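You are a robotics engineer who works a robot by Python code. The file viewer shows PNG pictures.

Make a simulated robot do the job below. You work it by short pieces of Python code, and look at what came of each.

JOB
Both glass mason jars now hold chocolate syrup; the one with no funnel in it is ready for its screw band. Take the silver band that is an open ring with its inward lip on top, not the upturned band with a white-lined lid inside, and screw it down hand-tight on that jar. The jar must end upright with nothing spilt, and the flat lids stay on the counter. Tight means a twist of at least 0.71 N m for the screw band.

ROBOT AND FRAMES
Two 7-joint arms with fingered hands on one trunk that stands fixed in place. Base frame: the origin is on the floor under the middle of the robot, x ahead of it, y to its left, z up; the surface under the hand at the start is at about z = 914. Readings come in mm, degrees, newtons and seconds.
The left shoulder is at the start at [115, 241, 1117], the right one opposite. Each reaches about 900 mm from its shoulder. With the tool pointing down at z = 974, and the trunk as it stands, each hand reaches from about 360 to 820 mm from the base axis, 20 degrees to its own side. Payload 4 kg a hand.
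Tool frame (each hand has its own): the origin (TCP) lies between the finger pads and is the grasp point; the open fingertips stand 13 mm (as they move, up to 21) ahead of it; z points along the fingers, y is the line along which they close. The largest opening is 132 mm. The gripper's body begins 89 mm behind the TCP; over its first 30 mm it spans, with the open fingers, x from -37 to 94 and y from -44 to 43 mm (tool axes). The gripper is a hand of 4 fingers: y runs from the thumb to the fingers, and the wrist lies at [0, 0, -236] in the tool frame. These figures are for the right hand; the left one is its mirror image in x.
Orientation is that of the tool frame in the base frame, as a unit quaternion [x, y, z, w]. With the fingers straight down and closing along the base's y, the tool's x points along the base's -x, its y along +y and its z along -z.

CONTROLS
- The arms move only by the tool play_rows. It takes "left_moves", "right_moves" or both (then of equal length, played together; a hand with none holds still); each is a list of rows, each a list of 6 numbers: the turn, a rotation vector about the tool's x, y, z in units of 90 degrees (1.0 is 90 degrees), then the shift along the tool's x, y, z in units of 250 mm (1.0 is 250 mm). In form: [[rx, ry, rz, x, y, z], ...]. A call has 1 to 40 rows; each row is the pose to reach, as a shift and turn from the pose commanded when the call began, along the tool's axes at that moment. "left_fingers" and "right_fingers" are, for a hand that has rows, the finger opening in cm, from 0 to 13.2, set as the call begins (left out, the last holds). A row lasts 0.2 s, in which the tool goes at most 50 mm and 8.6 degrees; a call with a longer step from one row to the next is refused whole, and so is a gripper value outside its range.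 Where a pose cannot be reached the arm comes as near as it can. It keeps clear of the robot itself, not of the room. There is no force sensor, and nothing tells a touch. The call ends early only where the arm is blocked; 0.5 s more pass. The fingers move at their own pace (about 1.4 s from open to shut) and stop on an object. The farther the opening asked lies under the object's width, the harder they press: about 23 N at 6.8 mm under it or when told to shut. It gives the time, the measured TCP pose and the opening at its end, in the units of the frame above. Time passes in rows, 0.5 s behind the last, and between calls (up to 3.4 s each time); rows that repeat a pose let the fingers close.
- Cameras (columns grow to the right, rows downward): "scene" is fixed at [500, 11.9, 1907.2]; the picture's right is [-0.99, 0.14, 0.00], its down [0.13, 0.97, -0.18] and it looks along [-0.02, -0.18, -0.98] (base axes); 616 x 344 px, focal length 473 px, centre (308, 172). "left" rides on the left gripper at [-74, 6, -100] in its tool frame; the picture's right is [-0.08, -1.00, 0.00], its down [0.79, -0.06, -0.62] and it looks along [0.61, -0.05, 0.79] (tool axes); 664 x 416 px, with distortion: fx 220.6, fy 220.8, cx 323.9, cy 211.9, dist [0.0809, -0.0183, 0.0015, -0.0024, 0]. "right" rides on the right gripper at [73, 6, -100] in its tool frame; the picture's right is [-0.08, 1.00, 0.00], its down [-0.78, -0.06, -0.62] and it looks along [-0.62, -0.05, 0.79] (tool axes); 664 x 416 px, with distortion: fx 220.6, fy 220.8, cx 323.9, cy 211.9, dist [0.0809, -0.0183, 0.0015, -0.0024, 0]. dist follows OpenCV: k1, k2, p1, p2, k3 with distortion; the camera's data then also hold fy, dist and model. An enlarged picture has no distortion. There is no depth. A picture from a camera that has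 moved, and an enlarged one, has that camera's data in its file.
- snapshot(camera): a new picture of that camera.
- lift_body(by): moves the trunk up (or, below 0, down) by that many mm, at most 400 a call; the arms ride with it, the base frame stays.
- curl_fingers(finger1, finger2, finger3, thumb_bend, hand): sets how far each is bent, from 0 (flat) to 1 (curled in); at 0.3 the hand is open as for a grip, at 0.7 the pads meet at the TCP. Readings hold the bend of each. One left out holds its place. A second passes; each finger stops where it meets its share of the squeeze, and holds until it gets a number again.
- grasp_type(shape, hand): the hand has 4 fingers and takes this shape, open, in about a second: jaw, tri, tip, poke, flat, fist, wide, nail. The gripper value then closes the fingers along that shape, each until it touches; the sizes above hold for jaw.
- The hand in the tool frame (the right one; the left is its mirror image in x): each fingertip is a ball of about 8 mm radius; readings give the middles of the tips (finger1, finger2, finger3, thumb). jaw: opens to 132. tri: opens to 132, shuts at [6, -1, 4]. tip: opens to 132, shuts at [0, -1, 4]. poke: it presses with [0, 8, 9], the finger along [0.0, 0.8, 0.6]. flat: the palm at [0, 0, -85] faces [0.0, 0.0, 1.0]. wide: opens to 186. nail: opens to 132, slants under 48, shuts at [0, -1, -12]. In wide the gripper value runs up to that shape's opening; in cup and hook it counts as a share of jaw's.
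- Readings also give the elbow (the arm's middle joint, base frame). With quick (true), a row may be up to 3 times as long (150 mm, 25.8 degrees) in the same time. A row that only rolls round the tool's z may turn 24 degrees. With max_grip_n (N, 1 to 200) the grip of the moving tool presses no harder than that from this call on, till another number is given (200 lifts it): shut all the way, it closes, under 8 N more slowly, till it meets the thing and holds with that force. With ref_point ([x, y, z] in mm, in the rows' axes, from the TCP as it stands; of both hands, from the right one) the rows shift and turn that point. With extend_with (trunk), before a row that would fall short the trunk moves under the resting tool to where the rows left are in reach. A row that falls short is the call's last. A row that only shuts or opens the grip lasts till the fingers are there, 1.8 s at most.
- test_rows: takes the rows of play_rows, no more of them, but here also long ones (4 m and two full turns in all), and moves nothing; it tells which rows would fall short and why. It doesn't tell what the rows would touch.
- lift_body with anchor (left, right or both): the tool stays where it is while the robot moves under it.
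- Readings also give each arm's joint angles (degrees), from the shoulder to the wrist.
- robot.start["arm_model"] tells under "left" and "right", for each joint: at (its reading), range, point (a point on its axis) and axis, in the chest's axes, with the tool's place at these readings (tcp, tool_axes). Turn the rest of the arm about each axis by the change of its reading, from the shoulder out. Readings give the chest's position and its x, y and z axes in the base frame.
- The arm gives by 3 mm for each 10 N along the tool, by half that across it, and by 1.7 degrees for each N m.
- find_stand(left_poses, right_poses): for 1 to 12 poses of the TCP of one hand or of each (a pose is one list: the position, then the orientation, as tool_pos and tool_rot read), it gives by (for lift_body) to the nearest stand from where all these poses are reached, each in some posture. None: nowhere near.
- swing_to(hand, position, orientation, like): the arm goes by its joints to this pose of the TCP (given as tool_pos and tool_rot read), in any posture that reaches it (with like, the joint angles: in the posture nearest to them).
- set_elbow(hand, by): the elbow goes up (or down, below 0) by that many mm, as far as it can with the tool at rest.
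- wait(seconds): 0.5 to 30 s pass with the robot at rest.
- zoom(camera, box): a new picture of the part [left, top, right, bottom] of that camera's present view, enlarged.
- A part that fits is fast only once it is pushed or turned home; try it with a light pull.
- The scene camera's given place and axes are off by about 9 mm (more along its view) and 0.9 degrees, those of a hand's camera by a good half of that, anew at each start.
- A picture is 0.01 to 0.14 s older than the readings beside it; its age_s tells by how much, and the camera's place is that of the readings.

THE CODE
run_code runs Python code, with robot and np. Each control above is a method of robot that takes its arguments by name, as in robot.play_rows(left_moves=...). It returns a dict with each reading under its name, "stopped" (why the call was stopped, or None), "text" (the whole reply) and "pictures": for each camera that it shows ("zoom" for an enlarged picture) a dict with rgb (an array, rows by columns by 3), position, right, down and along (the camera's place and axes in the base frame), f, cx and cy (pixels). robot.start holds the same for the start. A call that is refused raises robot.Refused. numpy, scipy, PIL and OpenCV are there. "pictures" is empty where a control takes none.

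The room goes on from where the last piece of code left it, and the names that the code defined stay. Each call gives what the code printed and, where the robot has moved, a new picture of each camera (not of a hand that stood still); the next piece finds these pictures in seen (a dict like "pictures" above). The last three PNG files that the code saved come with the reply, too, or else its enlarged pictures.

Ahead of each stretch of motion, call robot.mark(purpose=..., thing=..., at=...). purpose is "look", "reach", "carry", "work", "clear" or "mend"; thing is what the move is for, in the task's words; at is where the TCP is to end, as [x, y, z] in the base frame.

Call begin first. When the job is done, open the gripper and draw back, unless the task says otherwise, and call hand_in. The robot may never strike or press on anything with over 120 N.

Request:
begin()

```text
The code runs in /workdir/runs/start0.
time_s: 0.0
left_tool_pos: [482.0, 103.0, 1194.5]
left_tool_rot: [0.0, 1.0, 0.0, 0.0]
left_opening: 131.9
left_shape: jaw
left_bend: [0.3, 0.3, 0.3, 0.3]
left_fingertips: [[-22.8, 73.7, 4.7], [0.1, 74.9, 5.0], [22.3, 74.2, 4.9], [-0.1, -75.7, 4.1]]
left_joint angles: [169.6, 20.7, 54.8, 92.3, -32.0, -89.1, 141.1]
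left_elbow: [268.6, 336.3, 1408.5]
right_tool_pos: [474.6, -303.1, 1248.0]
right_tool_rot: [0.001, 1.0, 0.0, 0.0]
right_opening: 131.8
right_shape: jaw
right_bend: [0.3, 0.3, 0.3, 0.3]
right_fingertips: [[23.0, 74.5, 4.3], [0.2, 74.5, 4.7], [-22.7, 73.5, 5.1], [0.1, -75.1, 4.1]]
right_joint angles: [169.6, 45.4, 60.3, 87.8, -47.8, -112.0, -51.0]
right_elbow: [239.3, -466.3, 1347.4]
trunk travel left (down, up): [-133.0, 218.0]
chest position: [95.7, -0.8, 1121.8]
chest axes: [[0.9678, -0.0002, -0.2516], [0.0002, 1.0, 0.0], [0.2516, 0.0, 0.9678]]
at 0 s; pictures: scene, right, left
```

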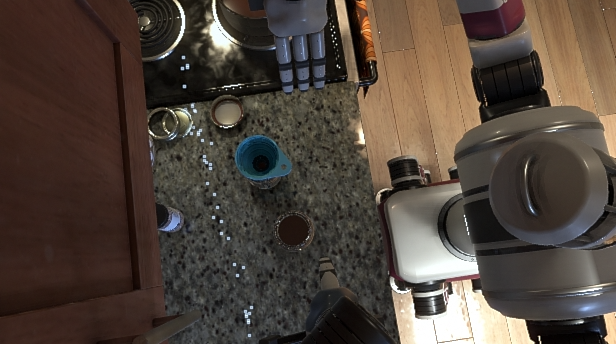

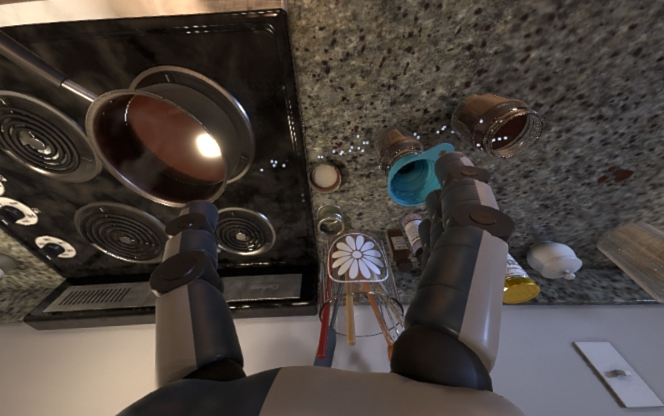

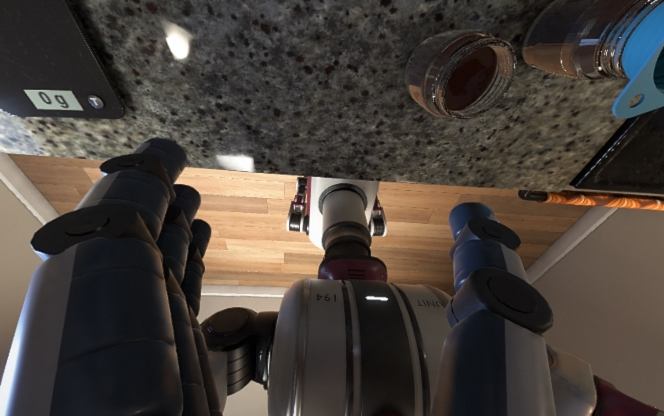

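```python
import pickle
from PIL import Image
print(robot.start.keys())
print(robot.start['arm_model'])
for c,p in robot.start['pictures'].items():
    print(c,{k:v for k,v in p.items() if k!='rgb'})
z1=robot.zoom(camera='scene',box=[130,80,260,160])
z2=robot.zoom(camera='scene',box=[220,120,340,270])
z3=robot.zoom(camera='right',box=[290,150,390,250])
for z in (z1,z2,z3):
    print({k:v for k,v in z['pictures']['zoom'].items() if k!='rgb'}, z['pictures']['zoom']['rgb'].shape)
```

```text
dict_keys(['stopped', 'text', 'time_s', 'left_tool_pos', 'left_tool_rot', 'left_opening', 'left_shape', 'left_bend', 'left_fingertips', 'left_joint angles', 'left_elbow', 'right_tool_pos', 'right_tool_rot', 'right_opening', 'right_shape', 'right_bend', 'right_fingertips', 'right_joint angles', 'right_elbow', 'trunk travel left (down, up)', 'chest position', 'chest axes', 'pictures', 'arm_model'])
{'left': {'at': [169.6, 20.72, 54.8, 92.35, -32.01, -89.07, 141.1], 'range': [[-66.0, 170.0], [-23.0, 147.0], [-147.0, 147.0], [2.0, 144.0], [-164.0, 164.0], [-115.0, 115.0], [-172.0, 172.0]], 'point': [[20.0, 170.2, 0.0], [20.0, 241.2, 0.0], [37.4, 277.6, 94.7], [96.8, 339.4, 321.2], [164.7, 270.3, 363.8], [296.5, 102.6, 394.5], [310.3, 102.6, 341.3]], 'axis': [[0.0, -1.0, 0.0], [-0.9836, 0.0, 0.1806], [-0.1689, -0.3538, -0.9199], [0.7669, 0.5391, -0.3481], [-0.6117, 0.7782, -0.1425], [-0.7532, -0.6279, -0.1959], [-0.2518, 0.0001, 0.9678]], 'slides': [False, False, False, False, False, False, False], 'tcp': [356.0, 102.6, 165.8], 'tool_axes': [[-0.9678, 0.0001, -0.2518], [0.0001, 1.0, -0.0001], [0.2518, -0.0001, -0.9678]]}, 'right': {'at': [169.6, 45.37, 60.32, 87.85, -47.79, -112.0, -50.97], 'range': [[-66.0, 170.0], [-23.0, 147.0], [-147.0, 147.0], [2.0, 144.0], [-164.0, 164.0], [-115.0, 115.0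], [-172.0, 172.0]], 'point': [[20.0, -170.2, 0.0], [20.0, -241.2, 0.0], [33.1, -314.5, 71.1], [81.8, -466.9, 252.9], [146.1, -430.1, 328.5], [276.0, -304.5, 445.8], [289.9, -304.5, 392.5]], 'axis': [[0.0, -1.0, 0.0], [0.9836, 0.0, -0.1806], [0.1269, -0.7117, 0.691], [-0.7909, 0.3479, 0.5035], [0.6031, 0.5832, 0.5443], [0.6085, -0.7775, 0.1588], [0.2523, -0.0002, -0.9677]], 'slides': [False, False, False, False, False, False, False], 'tcp': [335.6, -304.5, 217.1], 'tool_axes': [[-0.9677, 0.001, -0.2523], [0.001, 1.0, 0.0001], [0.2523, -0.0002, -0.9677]]}}
scene {'position': array([ 500. ,   11.9, 1907.2]), 'right': array([-0.9906,  0.1371,  0.    ]), 'down': array([ 0.1349,  0.9749, -0.1771]), 'along': array([-0.0243, -0.1755, -0.9842]), 'f': 472.6, 'cx': 308.0, 'cy': 172.0, 'age_s': 0.039}
right {'position': array([ 400.6, -300.1, 1346.9]), 'right': array([7.830e-02, 9.969e-01, 1.000e-04]), 'down': array([ 0.7839, -0.0616,  0.6179]), 'along': array([ 0.616 , -0.0483, -0.7863]), 'f': 220.6, 'cx': 323.9, 'cy': 211.9, 'fy': 220.8, 'dist': array([ 0.0809, -0.0183,  0.0015, -0.0024,  0.    ]), 'model': 'radial', 'age_s': 0.023}
left {'position': array([ 556.1,  108.7, 1294.1]), 'right': array([ 7.610e-02, -9.971e-01, -4.000e-04]), 'down': array([-0.7852, -0.0601,  0.6163]), 'along': array([-0.6144, -0.0465, -0.7876]), 'f': 220.6, 'cx': 323.9, 'cy': 211.9, 'fy': 220.8, 'dist': array([ 0.0809, -0.0183,  0.0015, -0.0024,  0.    ]), 'model': 'radial', 'age_s': 0.049}
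{'position': array([ 500. ,   11.9, 1907.2]), 'right': array([-0.9906,  0.1371,  0.    ]), 'down': array([ 0.1349,  0.9749, -0.1771]), 'along': array([-0.0243, -0.1755, -0.9842]), 'f': 2032.0, 'cx': 793.9, 'cy': 395.6, 'age_s': 0.039} (344, 616, 3)
{'position': array([ 500. ,   11.9, 1907.2]), 'right': array([-0.9906,  0.1371,  0.    ]), 'down': array([ 0.1349,  0.9749, -0.1771]), 'along': array([-0.0243, -0.1755, -0.9842]), 'f': 1083.8, 'cx': 372.2, 'cy': 119.3, 'age_s': 0.039} (344, 616, 3)
{'position': array([ 400.6, -300.1, 1346.9]), 'right': array([7.830e-02, 9.969e-01, 1.000e-04]), 'down': array([ 0.7839, -0.0616,  0.6179]), 'along': array([ 0.616 , -0.0483, -0.7863]), 'f': 920.2, 'cx': 265.2, 'cy': 256.6, 'age_s': 0.023} (415, 664, 3)
at 0 s; pictures: 002_zoom.png, 003_zoom.png, 004_zoom.png
```

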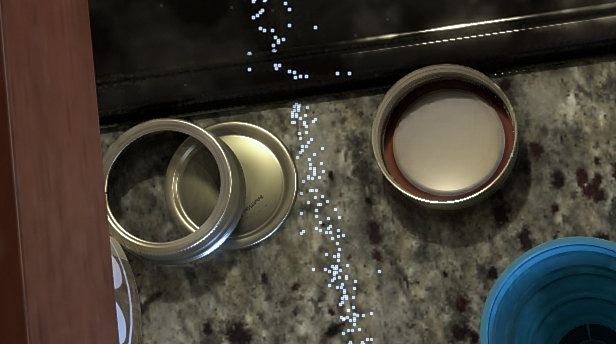

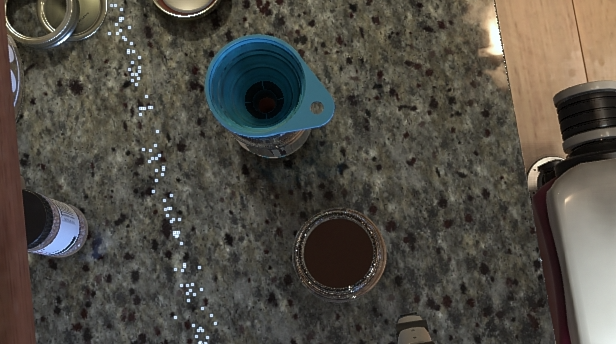

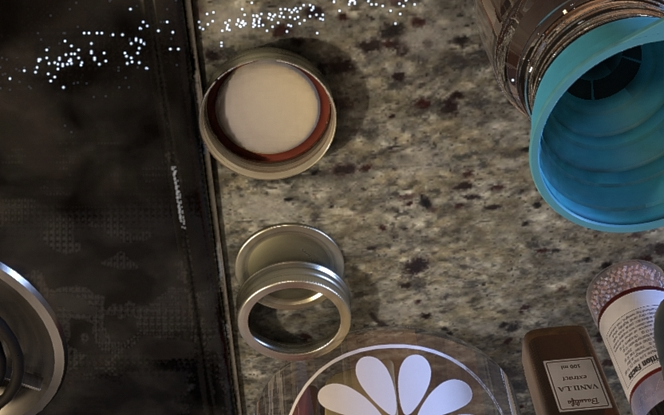

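```python
import cv2
S={}
def Z(name,cam,box):
    r=robot.zoom(camera=cam,box=box); p=r['pictures']['zoom']; S[name]=p
    return p
def save(name,p,scale=1):
    im=p['rgb']
    if scale!=1: im=cv2.resize(im,None,fx=scale,fy=scale,interpolation=cv2.INTER_CUBIC)
    Image.fromarray(im).save(name+'.png')
for c,p in robot.start['pictures'].items(): S['start_'+c]=p
save('a',Z('sb','scene',[130,100,214,147]),2)
save('b',Z('rb','right',[300,195,370,245]),2)
save('c',Z('rw','right',[280,160,480,330]),2)
for n in ['sb','rb','rw']:
    print({k:v for k,v in S[n].items() if k!='rgb'})
import os; print(os.getcwd())
```

```text
{'position': array([ 500. ,   11.9, 1907.2]), 'right': array([-0.9906,  0.1371,  0.    ]), 'down': array([ 0.1349,  0.9749, -0.1771]), 'along': array([-0.0243, -0.1755, -0.9842]), 'f': 3458.8, 'cx': 1303.4, 'cy': 527.0, 'age_s': 0.039}
{'position': array([ 400.6, -300.1, 1346.9]), 'right': array([7.830e-02, 9.969e-01, 1.000e-04]), 'down': array([ 0.7839, -0.0616,  0.6179]), 'along': array([ 0.616 , -0.0483, -0.7863]), 'f': 1834.6, 'cx': 239.6, 'cy': 140.6, 'age_s': 0.023}
{'position': array([ 400.6, -300.1, 1346.9]), 'right': array([7.830e-02, 9.969e-01, 1.000e-04]), 'down': array([ 0.7839, -0.0616,  0.6179]), 'along': array([ 0.616 , -0.0483, -0.7863]), 'f': 549.7, 'cx': 197.5, 'cy': 128.3, 'age_s': 0.023}
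/workdir/runs/start0
at 0 s; pictures: a.png, b.png, c.png
```

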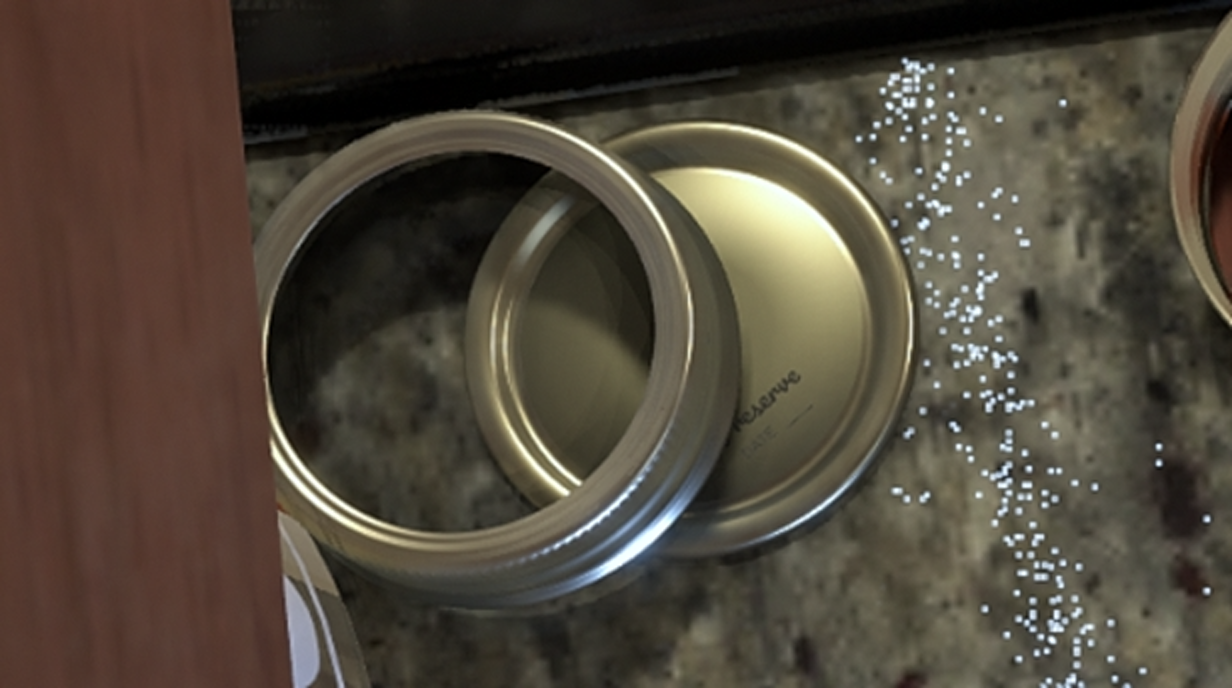

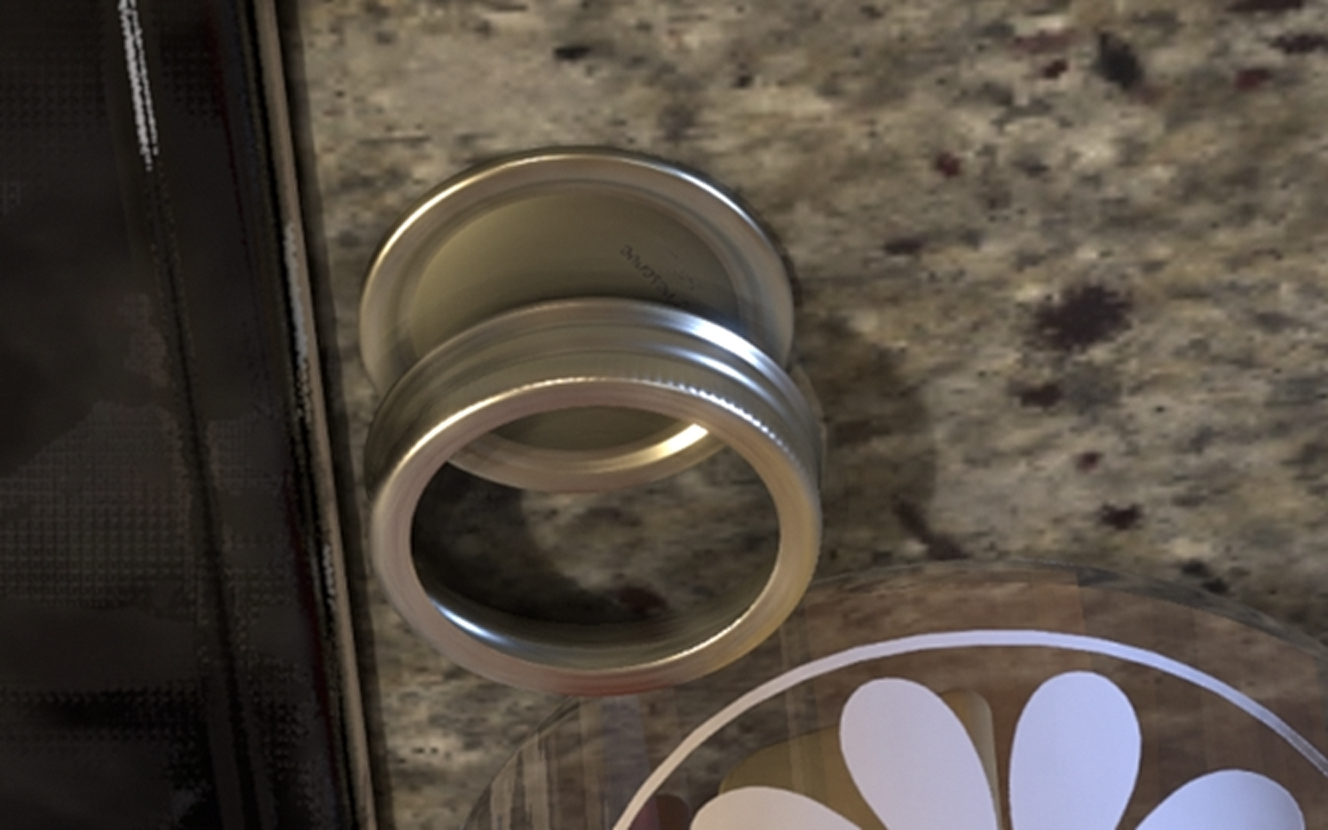

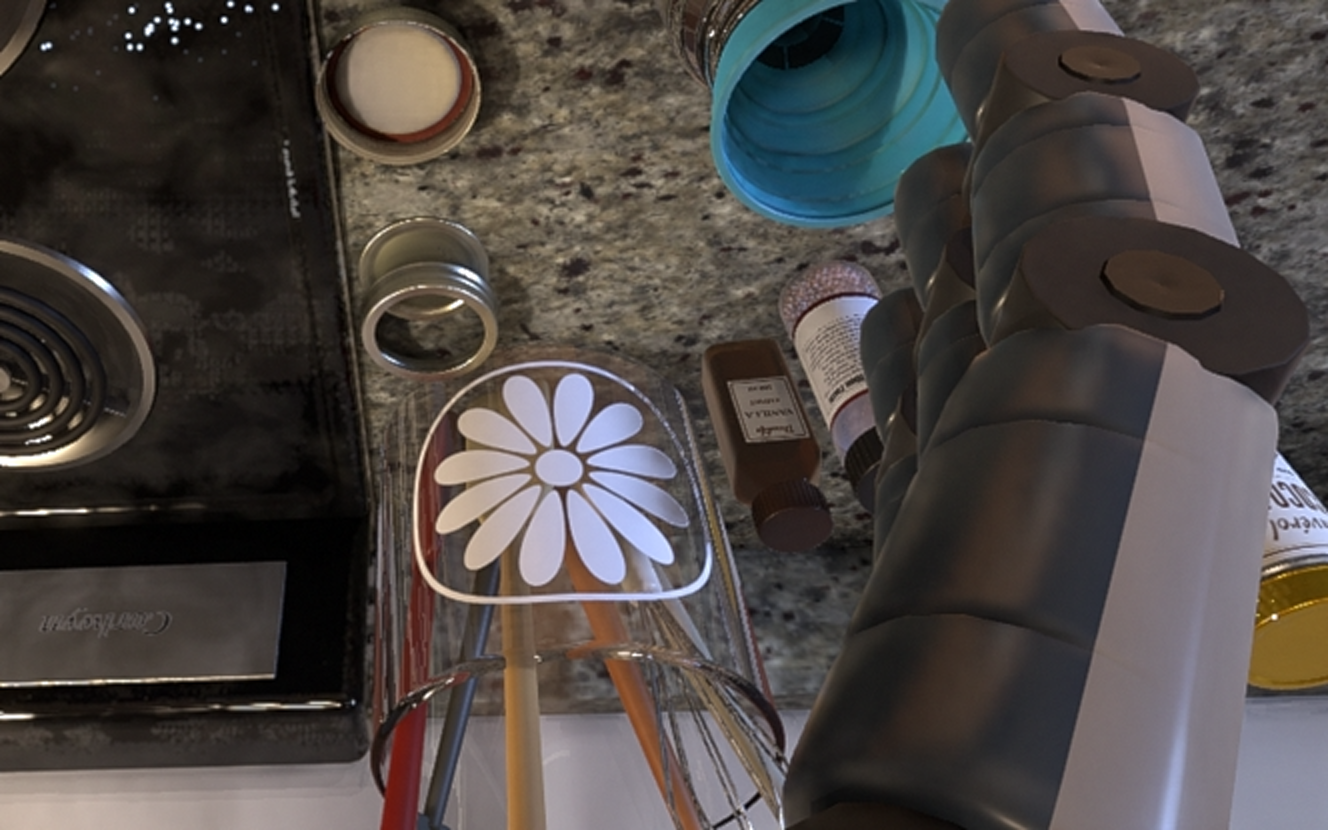

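```python
from scipy.spatial.transform import Rotation as Rot
from scipy.optimize import least_squares
def ray(p,u,v):
    if 'dist' in p and p.get('dist') is not None:
        K=np.array([[p['f'],0,p['cx']],[0,p.get('fy',p['f']),p['cy']],[0,0,1.]])
        x,y=cv2.undistortPointsIter(np.array([[[u,v]]],float),K,np.array(p['dist']),None,None,(3,100,1e-9))[0,0]
    else: x,y=(u-p['cx'])/p['f'],(v-p['cy'])/p['f']
    d=x*p['right']+y*p['down']+p['along']; return d/np.linalg.norm(d)
def onz(p,u,v,z):
    d=ray(p,u,v); return p['position']+d*(z-p['position'][2])/d[2]
def proj(p,P):
    P=np.atleast_2d(P)-p['position']
    x=P@p['right']/(P@p['along']); y=P@p['down']/(P@p['along'])
    if 'dist' in p and p.get('dist') is not None:
        k1,k2,p1,p2,k3=p['dist']; r2=x*x+y*y; k=1+k1*r2+k2*r2**2+k3*r2**3
        x,y=x*k+2*p1*x*y+p2*(r2+2*x*x), y*k+p1*(r2+2*y*y)+2*p2*x*y
    return np.c_[p['f']*x+p['cx'],p.get('fy',p['f'])*y+p['cy']]
def tri(obs):
    A=np.zeros((3,3));b=np.zeros(3)
    for p,u,v in obs:
        d=ray(p,u,v);M=np.eye(3)-np.outer(d,d);A+=M;b+=M@p['position']
    X=np.linalg.solve(A,b)
    return X,[np.linalg.norm(np.cross(X-p['position'],ray(p,u,v))) for p,u,v in obs]
def fitc(p,pts,z,s=1):
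    P=np.array([onz(p,u/s,v/s,z) for u,v in pts])[:,:2]
    r=least_squares(lambda a:np.linalg.norm(P-a[:2],axis=1)-a[2],[*P.mean(0),30])
    return r.x.round(1),np.round(r.fun,1)
sb,rb=S['sb'],S['rb']
lid_s=[(700,121),(800,150),(880,220),(915,330),(890,440),(800,530),(700,556),(466,350),(490,240),(500,460),(550,176),(620,134)]
lid_r=[(575,147),(450,178),(380,255),(360,320),(700,178),(770,245),(794,310),(570,492),(480,475),(680,470)]
for z in (914,917,920):
    print(z,fitc(sb,lid_s,z,2),fitc(rb,lid_r,z,2))
in_s=[(470,151),(560,170),(630,235),(655,330),(630,430),(550,505),(450,532),(350,502),(285,430),(270,350),(300,250),(370,180)]
in_r=[(595,406),(500,424),(430,480),(412,535),(440,605),(520,657),(600,668),(700,645),(765,585),(780,530),(755,470),(690,422)]
for z in (925,930,935,940):
    print(z,fitc(sb,in_s,z,2),fitc(rb,in_r,z,2))
save('a',Z('sj','scene',[250,205,334,255]),2)
save('b',Z('lj','left',[395,15,535,130]),2)
save('c',Z('rj','right',[440,80,560,170]),2)
```

```text
914 (array([ 742.9, -311.2,   33.6]), array([ 0.3, -0.6, -0.5, -0.1,  0.6,  0.6, -0.3, -0.3,  0.6, -0.6,  0. ,
        0.4])) (array([ 749.6, -312.7,   33.1]), array([ 0.5,  0.7, -0.6, -0.4,  0. , -0.6, -0.1,  0.3,  0.1,  0.2]))
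917 (array([ 742.2, -310.2,   33.5]), array([ 0.3, -0.6, -0.5, -0.1,  0.5,  0.6, -0.3, -0.3,  0.6, -0.6,  0. ,
        0.4])) (array([ 747.2, -312.7,   32.9]), array([ 0.5,  0.7, -0.6, -0.4,  0. , -0.6, -0.1,  0.3,  0.1,  0.2]))
920 (array([ 741.5, -309.2,   33.4]), array([ 0.3, -0.6, -0.5, -0.1,  0.5,  0.6, -0.3, -0.3,  0.6, -0.6,  0. ,
        0.4])) (array([ 744.8, -312.6,   32.7]), array([ 0.5,  0.7, -0.6, -0.4,  0. , -0.5, -0.1,  0.3,  0.1,  0.2]))
925 (array([ 773.3, -312. ,   28.7]), array([ 0.3,  0.4, -0. , -0.5, -0. , -0. ,  0.3,  0.1,  0.1, -0.4, -0.3,
        0.1])) (array([ 783.4, -312. ,   27.9]), array([-0.8,  0. ,  0.5,  0.6, -0.1, -0.4, -0.5,  0.1,  0.3,  0.5,  0. ,
       -0.3]))
930 (array([ 771.9, -310.4,   28.5]), array([ 0.3,  0.4, -0. , -0.5, -0. , -0. ,  0.3,  0.1,  0.1, -0.4, -0.3,
        0.1])) (array([ 778.9, -311.8,   27.6]), array([-0.7,  0. ,  0.5,  0.5, -0.1, -0.4, -0.5,  0.1,  0.3,  0.5,  0. ,
       -0.3]))
935 (array([ 770.5, -308.7,   28.4]), array([ 0.3,  0.4, -0. , -0.5, -0. , -0. ,  0.3,  0.1,  0.1, -0.4, -0.3,
        0.1])) (array([ 774.3, -311.7,   27.3]), array([-0.7,  0. ,  0.5,  0.5, -0.1, -0.4, -0.5,  0.1,  0.3,  0.5,  0. ,
       -0.3]))
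940 (array([ 769.1, -307.1,   28.3]), array([ 0.3,  0.4, -0. , -0.5, -0. , -0. ,  0.3,  0.1,  0.1, -0.4, -0.3,
        0.1])) (array([ 769.8, -311.6,   26.9]), array([-0.7,  0. ,  0.5,  0.5, -0.1, -0.4, -0.5,  0.1,  0.3,  0.5,  0. ,
       -0.3]))
at 0 s; pictures: a.png, b.png, c.png
```

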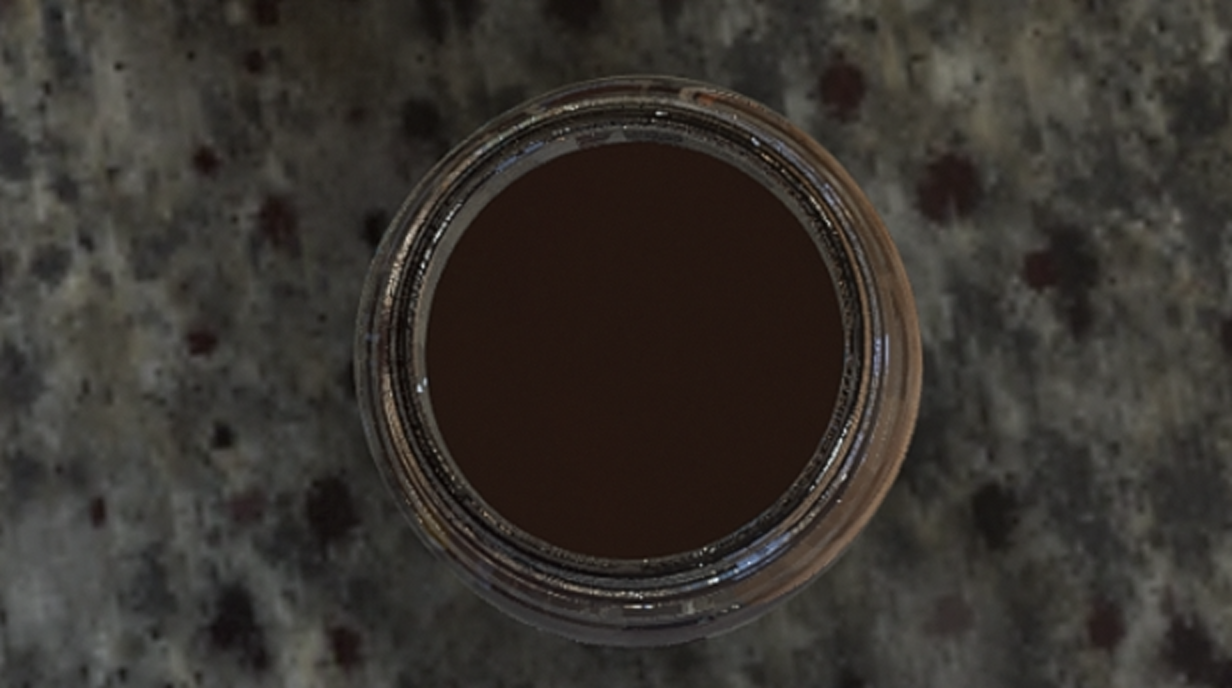

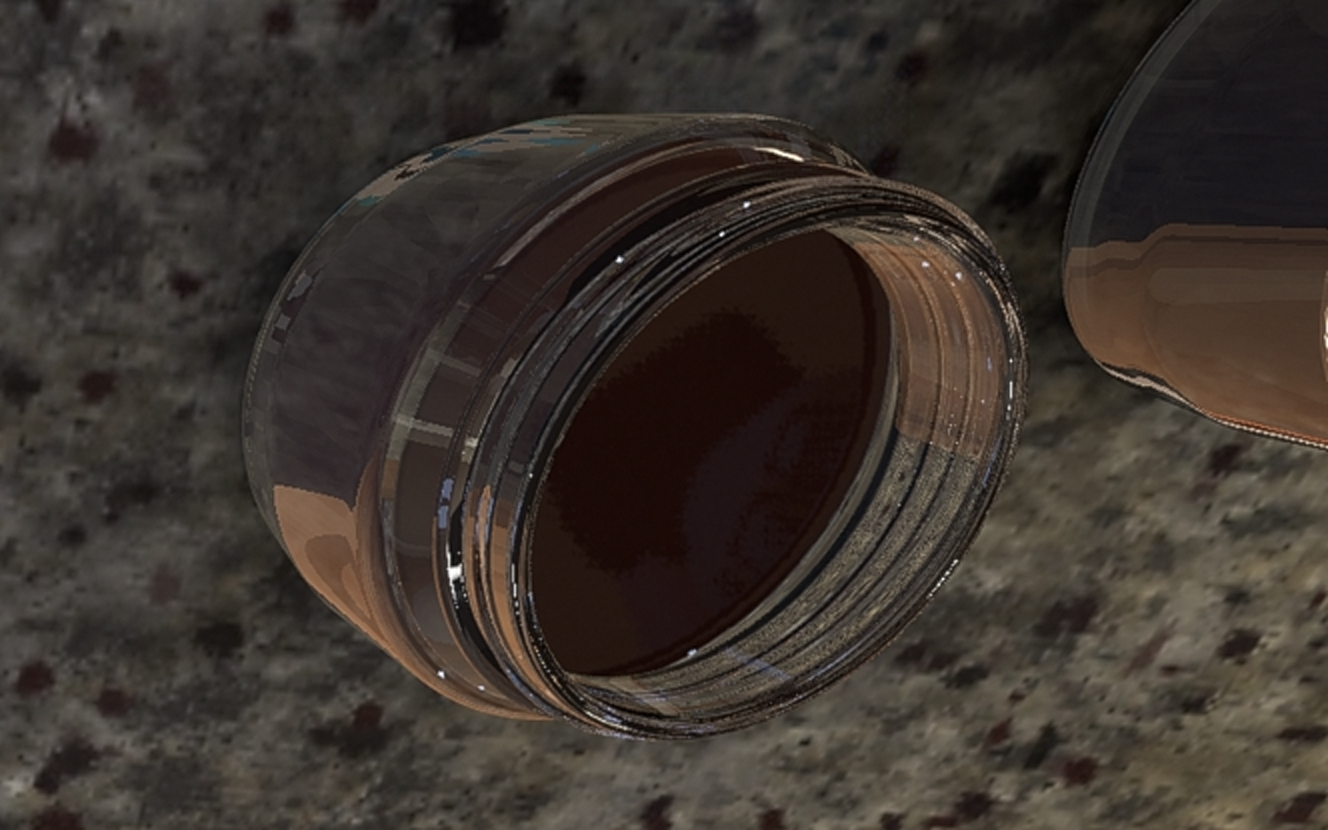

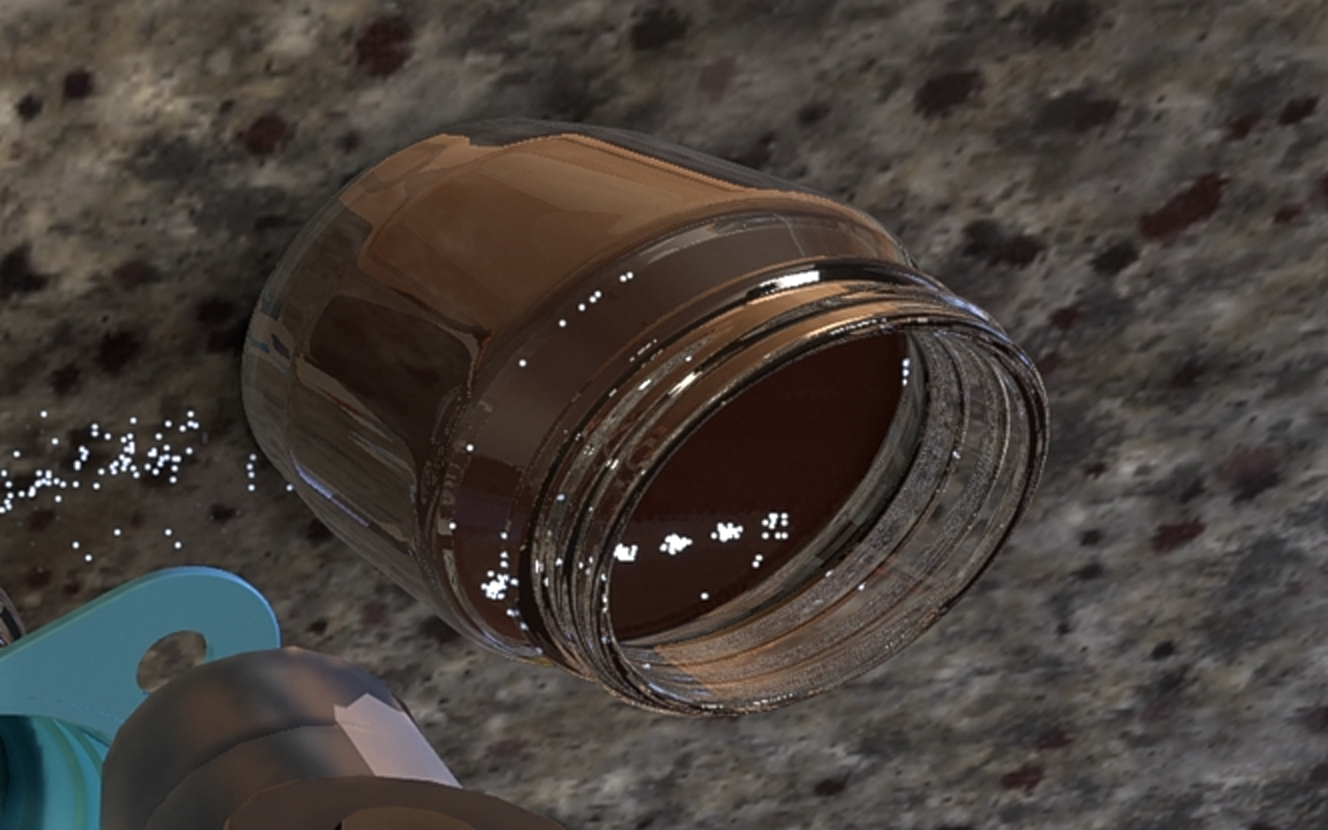

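```python
sj,lj,rj=S['sj'],S['lj'],S['rj']
j_s=[(630,141),(520,170),(445,260),(426,360),(460,465),(540,540),(630,559),(740,527),(820,440),(846,350),(810,230),(730,165)]
j_l=[(830,228),(750,252),(660,312),(580,405),(540,490),(532,580),(560,665),(1005,360),(985,270),(910,225),(960,545),(800,675),(680,718)]
j_r=[(900,332),(800,355),(700,425),(640,495),(610,580),(630,665),(720,700),(850,660),(960,578),(1025,470),(1025,390),(980,345)]
for z in (990,1000,1005,1010,1015,1020):
    print(z,fitc(sj,j_s,z,2)[0],fitc(lj,j_l,z,2)[0],fitc(rj,j_r,z,2)[0])
print(fitc(lj,j_l,1005,2),fitc(rj,j_r,1005,2))
sc=S['start_scene']; rs=S['start_right']; ls=S['start_left']
save('a',sc,2); save('b',rs,2)
save('c',Z('rh','right',[240,200,460,400]),2)
```

```text
990 [521.1 -42.4  29.3] [522.3 -74.   35.3] [554.1 -10.8  32.2]
1000 [520.9 -41.8  29. ] [523.4 -68.   34.1] [549.8 -18.9  31.3]
1005 [520.8 -41.5  28.8] [523.9 -65.   33.5] [547.7 -22.9  30.9]
1010 [520.6 -41.2  28.7] [524.5 -62.   32.9] [545.5 -27.   30.4]
1015 [520.5 -40.9  28.5] [525.  -59.   32.4] [543.4 -31.1  30. ]
1020 [520.4 -40.6  28.3] [525.6 -56.   31.8] [541.2 -35.1  29.5]
(array([523.9, -65. ,  33.5]), array([-0.7, -0.6, -0.3,  0.2,  0.6,  0.2,  0.4, -0.3,  0.8,  0.2,  1.3,
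       -1.7,  0. ])) (array([547.7, -22.9,  30.9]), array([-0.5,  0.3, -0.1,  0.2, -0.2,  0.2,  0.3, -0.7,  0. ,  0.4,  0.4,
       -0.2]))
at 0 s; pictures: a.png, b.png, c.png
```

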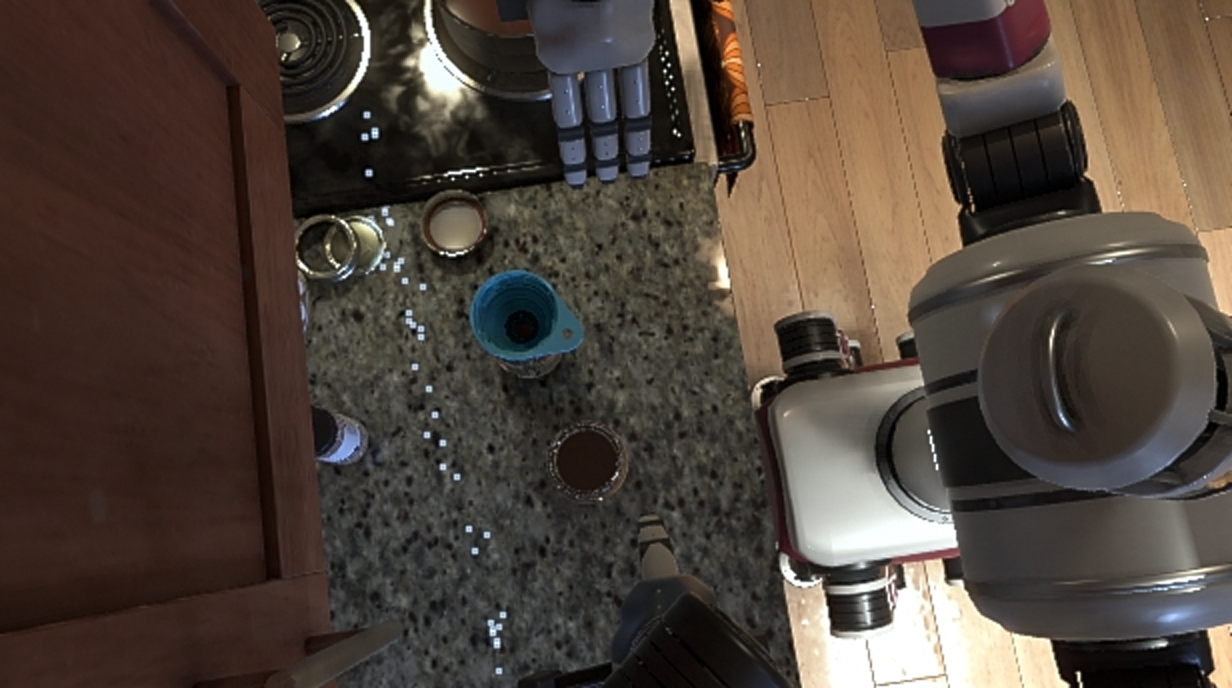

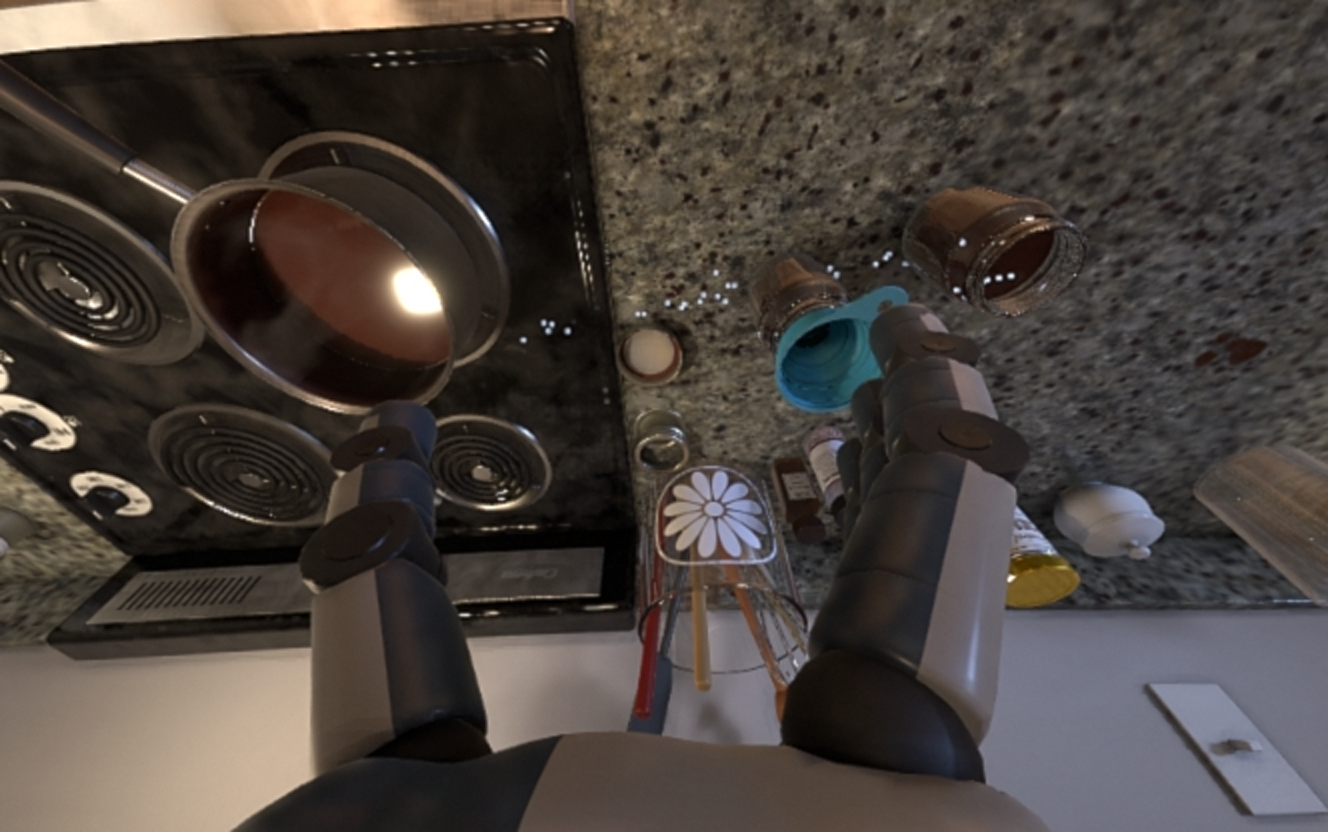

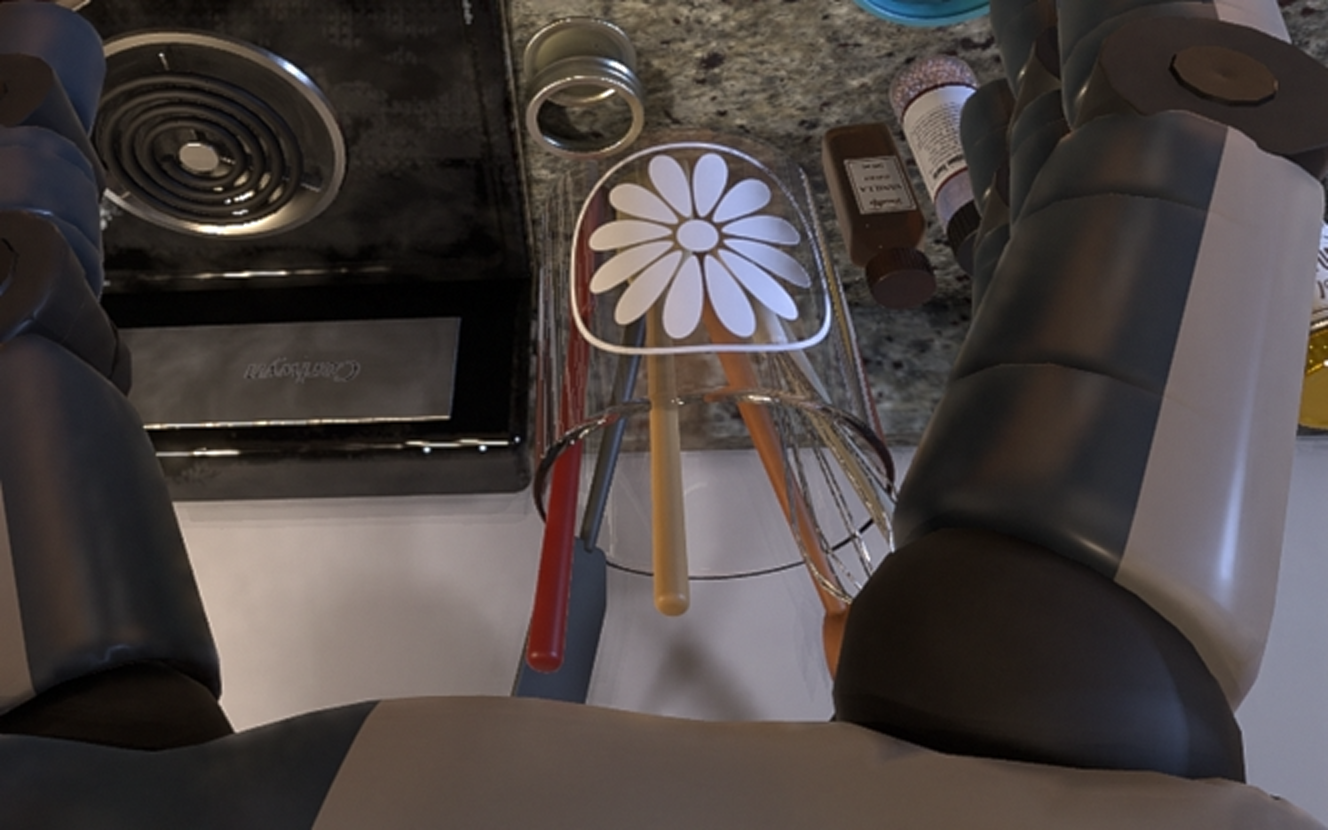

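```python
rh=S['rh']; rw=S['rw']
for z in (1030,1035,1040):
    print(z,fitc(sj,j_s,z,2)[0],fitc(lj,j_l,z,2)[0],fitc(rj,j_r,z,2)[0])
print('holder base',fitc(rb,[(1000,560),(900,567),(820,582),(1100,567),(1200,592),(1300,635),(580,700),(520,750),(470,820)],918,2))
for z in (1060,1080,1100,1120):
    print('holder rim',z,fitc(rh,[(720,390),(620,404),(560,440),(535,495),(820,405),(880,445),(895,480),(700,579),(620,572),(790,565),(850,542)],z,2)[0])
print('stove edge',[onz(rb,u/2,v/2,914).round() for u,v in [(278,0),(330,410),(375,820)]],[onz(rb,u/2,v/2,925).round() for u,v in [(255,0),(305,410),(358,820)]])
print('counter front',[onz(sc,u/2,v/2,914).round() for u,v in [(716,200),(760,470),(795,680)]],[onz(ls,u,v,914).round() for u,v in [(100,160),(340,178),(560,191)]])
print('cabinet lower edge',[[onz(sc,u/2,v/2,z).round() for u,v in [(275,30),(300,300),(330,620)]] for z in (1370,1420)])
print('funnel', tri([(sc,568/2,334/2),(rj,172/2,660/2),(ls,636,101)]))
print('upturned',onz(rs,325,177,925))
def Rdown(yaw=0,tilt=0,taz=None):
    # tool down, yawed about base z; tilt leans the fingertips toward azimuth taz (wrist leans away)
    R=Rot.from_euler('z',yaw,degrees=True)*Rot.from_quat([0,1,0,0])
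    if taz is None: taz=yaw
    ax=np.array([np.sin(np.radians(taz)),-np.cos(np.radians(taz)),0])
    return Rot.from_rotvec(ax*np.radians(tilt))*R
st=robot.start
def row(p0,R0,p,R):
    return list((R0.inv()*R).as_rotvec()/(np.pi/2))+list(R0.inv().apply(np.array(p)-p0)/250)
p0=np.array(st['right_tool_pos']);R0=Rot.from_quat(st['right_tool_rot'])
for yaw,tilt in [(0,0),(27,0),(27,6),(27,12),(27,20)]:
    R=Rdown(yaw,tilt)
    print(yaw,tilt,R.apply([0,0,1]).round(2))
    print(robot.test_rows(right_moves=[row(p0,R0,[700,-320,1050],R),row(p0,R0,[775,-312,928],R)])['text'])
    print(robot.find_stand(right_poses=[[775,-312,928]+list(R.as_quat())])['text'])
```

```text
1030 [520.2 -40.   28. ] [526.7 -49.9  30.6] [536.9 -43.2  28.6]
1035 [520.1 -39.7  27.9] [527.3 -46.9  30. ] [534.8 -47.3  28.2]
1040 [519.9 -39.4  27.7] [527.8 -43.9  29.5] [532.6 -51.3  27.7]
holder base (array([ 886.7, -256.1,   87.8]), array([ 0.3,  0.1,  0. ,  0.3, -0.2, -0.2, -0.9,  0.1,  0.5]))
holder rim 1060 [ 970.6 -251.7  110.1]
holder rim 1080 [ 930.9 -255.1  102.4]
holder rim 1100 [ 891.1 -258.5   94.7]
holder rim 1120 [ 851.4 -261.8   87.1]
stove edge [array([ 687., -351.,  914.]), array([ 763., -352.,  914.]), array([ 854., -353.,  914.])] [array([ 680., -353.,  925.]), array([ 754., -354.,  925.]), array([ 842., -355.,  925.])]
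counter front [array([ 345., -309.,  914.]), array([345., -12., 914.]), array([345., 199., 914.])] [array([345., 485., 914.]), array([346.,  61., 914.]), array([ 346., -365.,  914.])]
cabinet lower edge [[array([ 667., -307., 1370.]), array([ 665., -135., 1370.]), array([ 663.,   47., 1370.])], [array([ 652., -277., 1420.]), array([ 650., -121., 1420.]), array([ 648.,   44., 1420.])]]
funnel (array([ 525.5765036 , -156.20668466, 1077.21470073]), [np.float64(7.01317656762049), np.float64(5.376452164742129), np.float64(2.029010212844656)])
upturned [ 635.7642334  -316.11632476  925.        ]
0 0 [ 0.  0. -1.]
right hand would fall short: row 2 (row 2: the arm is stretched; short by 5.0 mm and 0.0 degrees; the last pose is in reach with the trunk moved by -100.0 mm; with extend_with the robot looks for a place from which the rows are in reach)
right fingertips at the last pose, as now bent (base frame): [[752.0, -239.0, 923.0], [775.0, -239.0, 923.0], [798.0, -239.0, 923.0], [776.0, -388.0, 924.0]]
by: -100.0
27 0 [ 0.  0. -1.]
right hand would fall short: row 2 (row 2: the arm is stretched; short by 4.0 mm and 0.0 degrees; the last pose is in reach with the trunk moved by -100.0 mm; with extend_with the robot looks for a place from which the rows are in reach)
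right fingertips at the last pose, as now bent (base frame): [[721.0, -258.0, 923.0], [742.0, -247.0, 923.0], [762.0, -237.0, 923.0], [810.0, -380.0, 924.0]]
by: -100.0
27 6 [ 0.09  0.05 -0.99]
every row is in reach
right fingertips at the last pose, as now bent (base frame): [[722.0, -257.0, 921.0], [742.0, -247.0, 923.0], [763.0, -237.0, 926.0], [810.0, -380.0, 924.0]]
by: -100.0
27 12 [ 0.19  0.09 -0.98]
every row is in reach
right fingertips at the last pose, as now bent (base frame): [[723.0, -257.0, 919.0], [743.0, -247.0, 923.0], [763.0, -237.0, 928.0], [810.0, -380.0, 924.0]]
by: -100.0
27 20 [ 0.3   0.16 -0.94]
every row is in reach
right fingertips at the last pose, as now bent (base frame): [[724.0, -256.0, 916.0], [743.0, -246.0, 924.0], [763.0, -237.0, 931.0], [811.0, -379.0, 925.0]]
by: -100.0
at 0 s; pictures: scene
```

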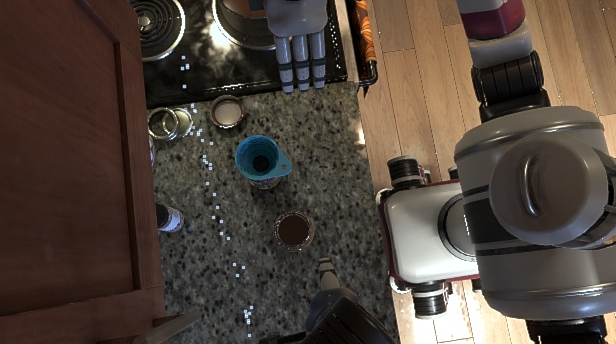

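```python
AM=st['arm_model']
def fk(side,q,rd=None,links=False):
    rd=rd or st
    m=AM[side]; T=np.eye(4); pts=[]
    for i in range(7):
        a=np.array(m['axis'][i]);a/=np.linalg.norm(a);p=np.array(m['point'][i])
        pts.append(T[:3,:3]@p+T[:3,3])
        R=Rot.from_rotvec(a*np.radians(q[i]-m['at'][i])).as_matrix()
        M=np.eye(4);M[:3,:3]=R;M[:3,3]=p-R@p;T=T@M
    C=np.array(rd['chest axes']).T;c=np.array(rd['chest position'])
    P=C@(T[:3,:3]@np.array(m['tcp'])+T[:3,3])+c
    R=Rot.from_matrix(C@T[:3,:3]@np.array(m['tool_axes']).T)
    if links: return P,R,[C@p+c for p in pts]
    return P,R
def ik(side,P,R,q0,rd=None):
    lo,hi=np.array(AM[side]['range']).T
    def f(q):
        p,r=fk(side,q,rd)
        return np.r_[p-P,(r*R.inv()).as_rotvec()*300,(q-q0)*0.02]
    s=least_squares(f,np.clip(q0,lo+.01,hi-.01),bounds=(lo,hi)); return s.x,np.linalg.norm(s.fun[:6])
from scipy.spatial.transform import Slerp
def follow(side,poses,q0,n=8,rd=None):
    q=np.array(q0,float);P0,R0=fk(side,q,rd)
    for P,R in poses:
        sl=Slerp([0,1],Rot.concatenate([R0,R]))
        for t in np.linspace(0,1,n+1)[1:]:
            q,e=ik(side,P0+(np.array(P)-P0)*t,sl(t),q,rd)
        print(np.round(P),q.round(0),round(e,1),'elbow',fk(side,q,rd,True)[2][3].round())
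        P0,R0=np.array(P,float),R
    return q
print(fk('right',st['right_joint angles'])[0])
q=follow('right',[([700,-345,1040],Rdown(45,20,35)),([775,-312,938],Rdown(45,20,35)),([700,-300,1120],Rdown(45,20)),([530,-46,1060],Rdown(45,22)),([530,-46,1060],Rdown(45,0)),([530,-46,1060],Rdown(135,0)),([530,-46,1060],Rdown(180,0))],st['right_joint angles'])
def Rside(az,tilt):
    z=np.array([np.cos(np.radians(az))*np.cos(np.radians(tilt)),np.sin(np.radians(az))*np.cos(np.radians(tilt)),-np.sin(np.radians(tilt))])
    y=np.array([-np.sin(np.radians(az)),np.cos(np.radians(az)),0]);return Rot.from_matrix(np.c_[np.cross(y,z),y,z])
for az in (-30,-50,-70):
    R=Rside(az,5);d=R.apply([0,0,1])
    print(az);follow('left',[(np.array([530,-46,968])-d*100+[0,0,20],R),(np.array([530,-46,968])-d*10,R)],st['left_joint angles'],n=15)
save('a',Z('sf','scene',[220,125,310,195]),2)
save('b',Z('rf','right',[370,120,470,215]),2)
save('c',Z('sl','scene',[260,245,420,344]),2)
```

```text
[ 475.21055752 -305.69202267 1247.52170782]
[ 700 -345 1040] [ 136.   49.   63.   76.  -65.  -74. -113.] 0.0 elbow [ 330. -484. 1235.]
[ 775 -312  938] [ 121.   37.   64.   58.  -63.  -64. -120.] 0.0 elbow [ 399. -425. 1186.]
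[ 700 -300 1120] [ 140.   41.   67.   67.  -59.  -83. -113.] 0.0 elbow [ 347. -448. 1267.]
[ 530  -46 1060] [149.  32.  67. 114. -66. -60. -60.] 0.0 elbow [ 344. -399. 1321.]
[ 530  -46 1060] [145.  18.  68.  95. -52. -82. -69.] 0.0 elbow [ 377. -324. 1324.]
[ 530  -46 1060] [ 134.   21.   82.   95.  -62.  -91. -153.] 0.0 elbow [ 404. -338. 1278.]
[ 530  -46 1060] [ 108.   18.  116.  105.  -82. -115. -172.] 65.2 elbow [ 449. -321. 1152.]
-30
[444.   4. 997.] [  97.   25.   94.  144. -164.  -91.  172.] 113.8 elbow [ 436.  358. 1074.]
[521. -41. 969.] [  97.   30.   92.  141. -164.  -80.  172.] 93.3 elbow [ 424.  388. 1079.]
-50
[466.  30. 997.] [  27.   43.  147.  144. -149.  -33.  107.] 32.9 elbow [196. 462. 866.]
[524. -38. 969.] [  30.   23.  143.  136. -157.  -44.  100.] 0.0 elbow [222. 358. 811.]
-70
[496.  48. 997.] [  86.   67.   91.  133. -162.    4.  145.] 0.0 elbow [ 266.  546. 1065.]
[527. -37. 969.] [  78.   50.   97.  125. -164.   -6.  142.] 0.0 elbow [ 335.  482. 1008.]
at 0 s; pictures: a.png, b.png, c.png
```

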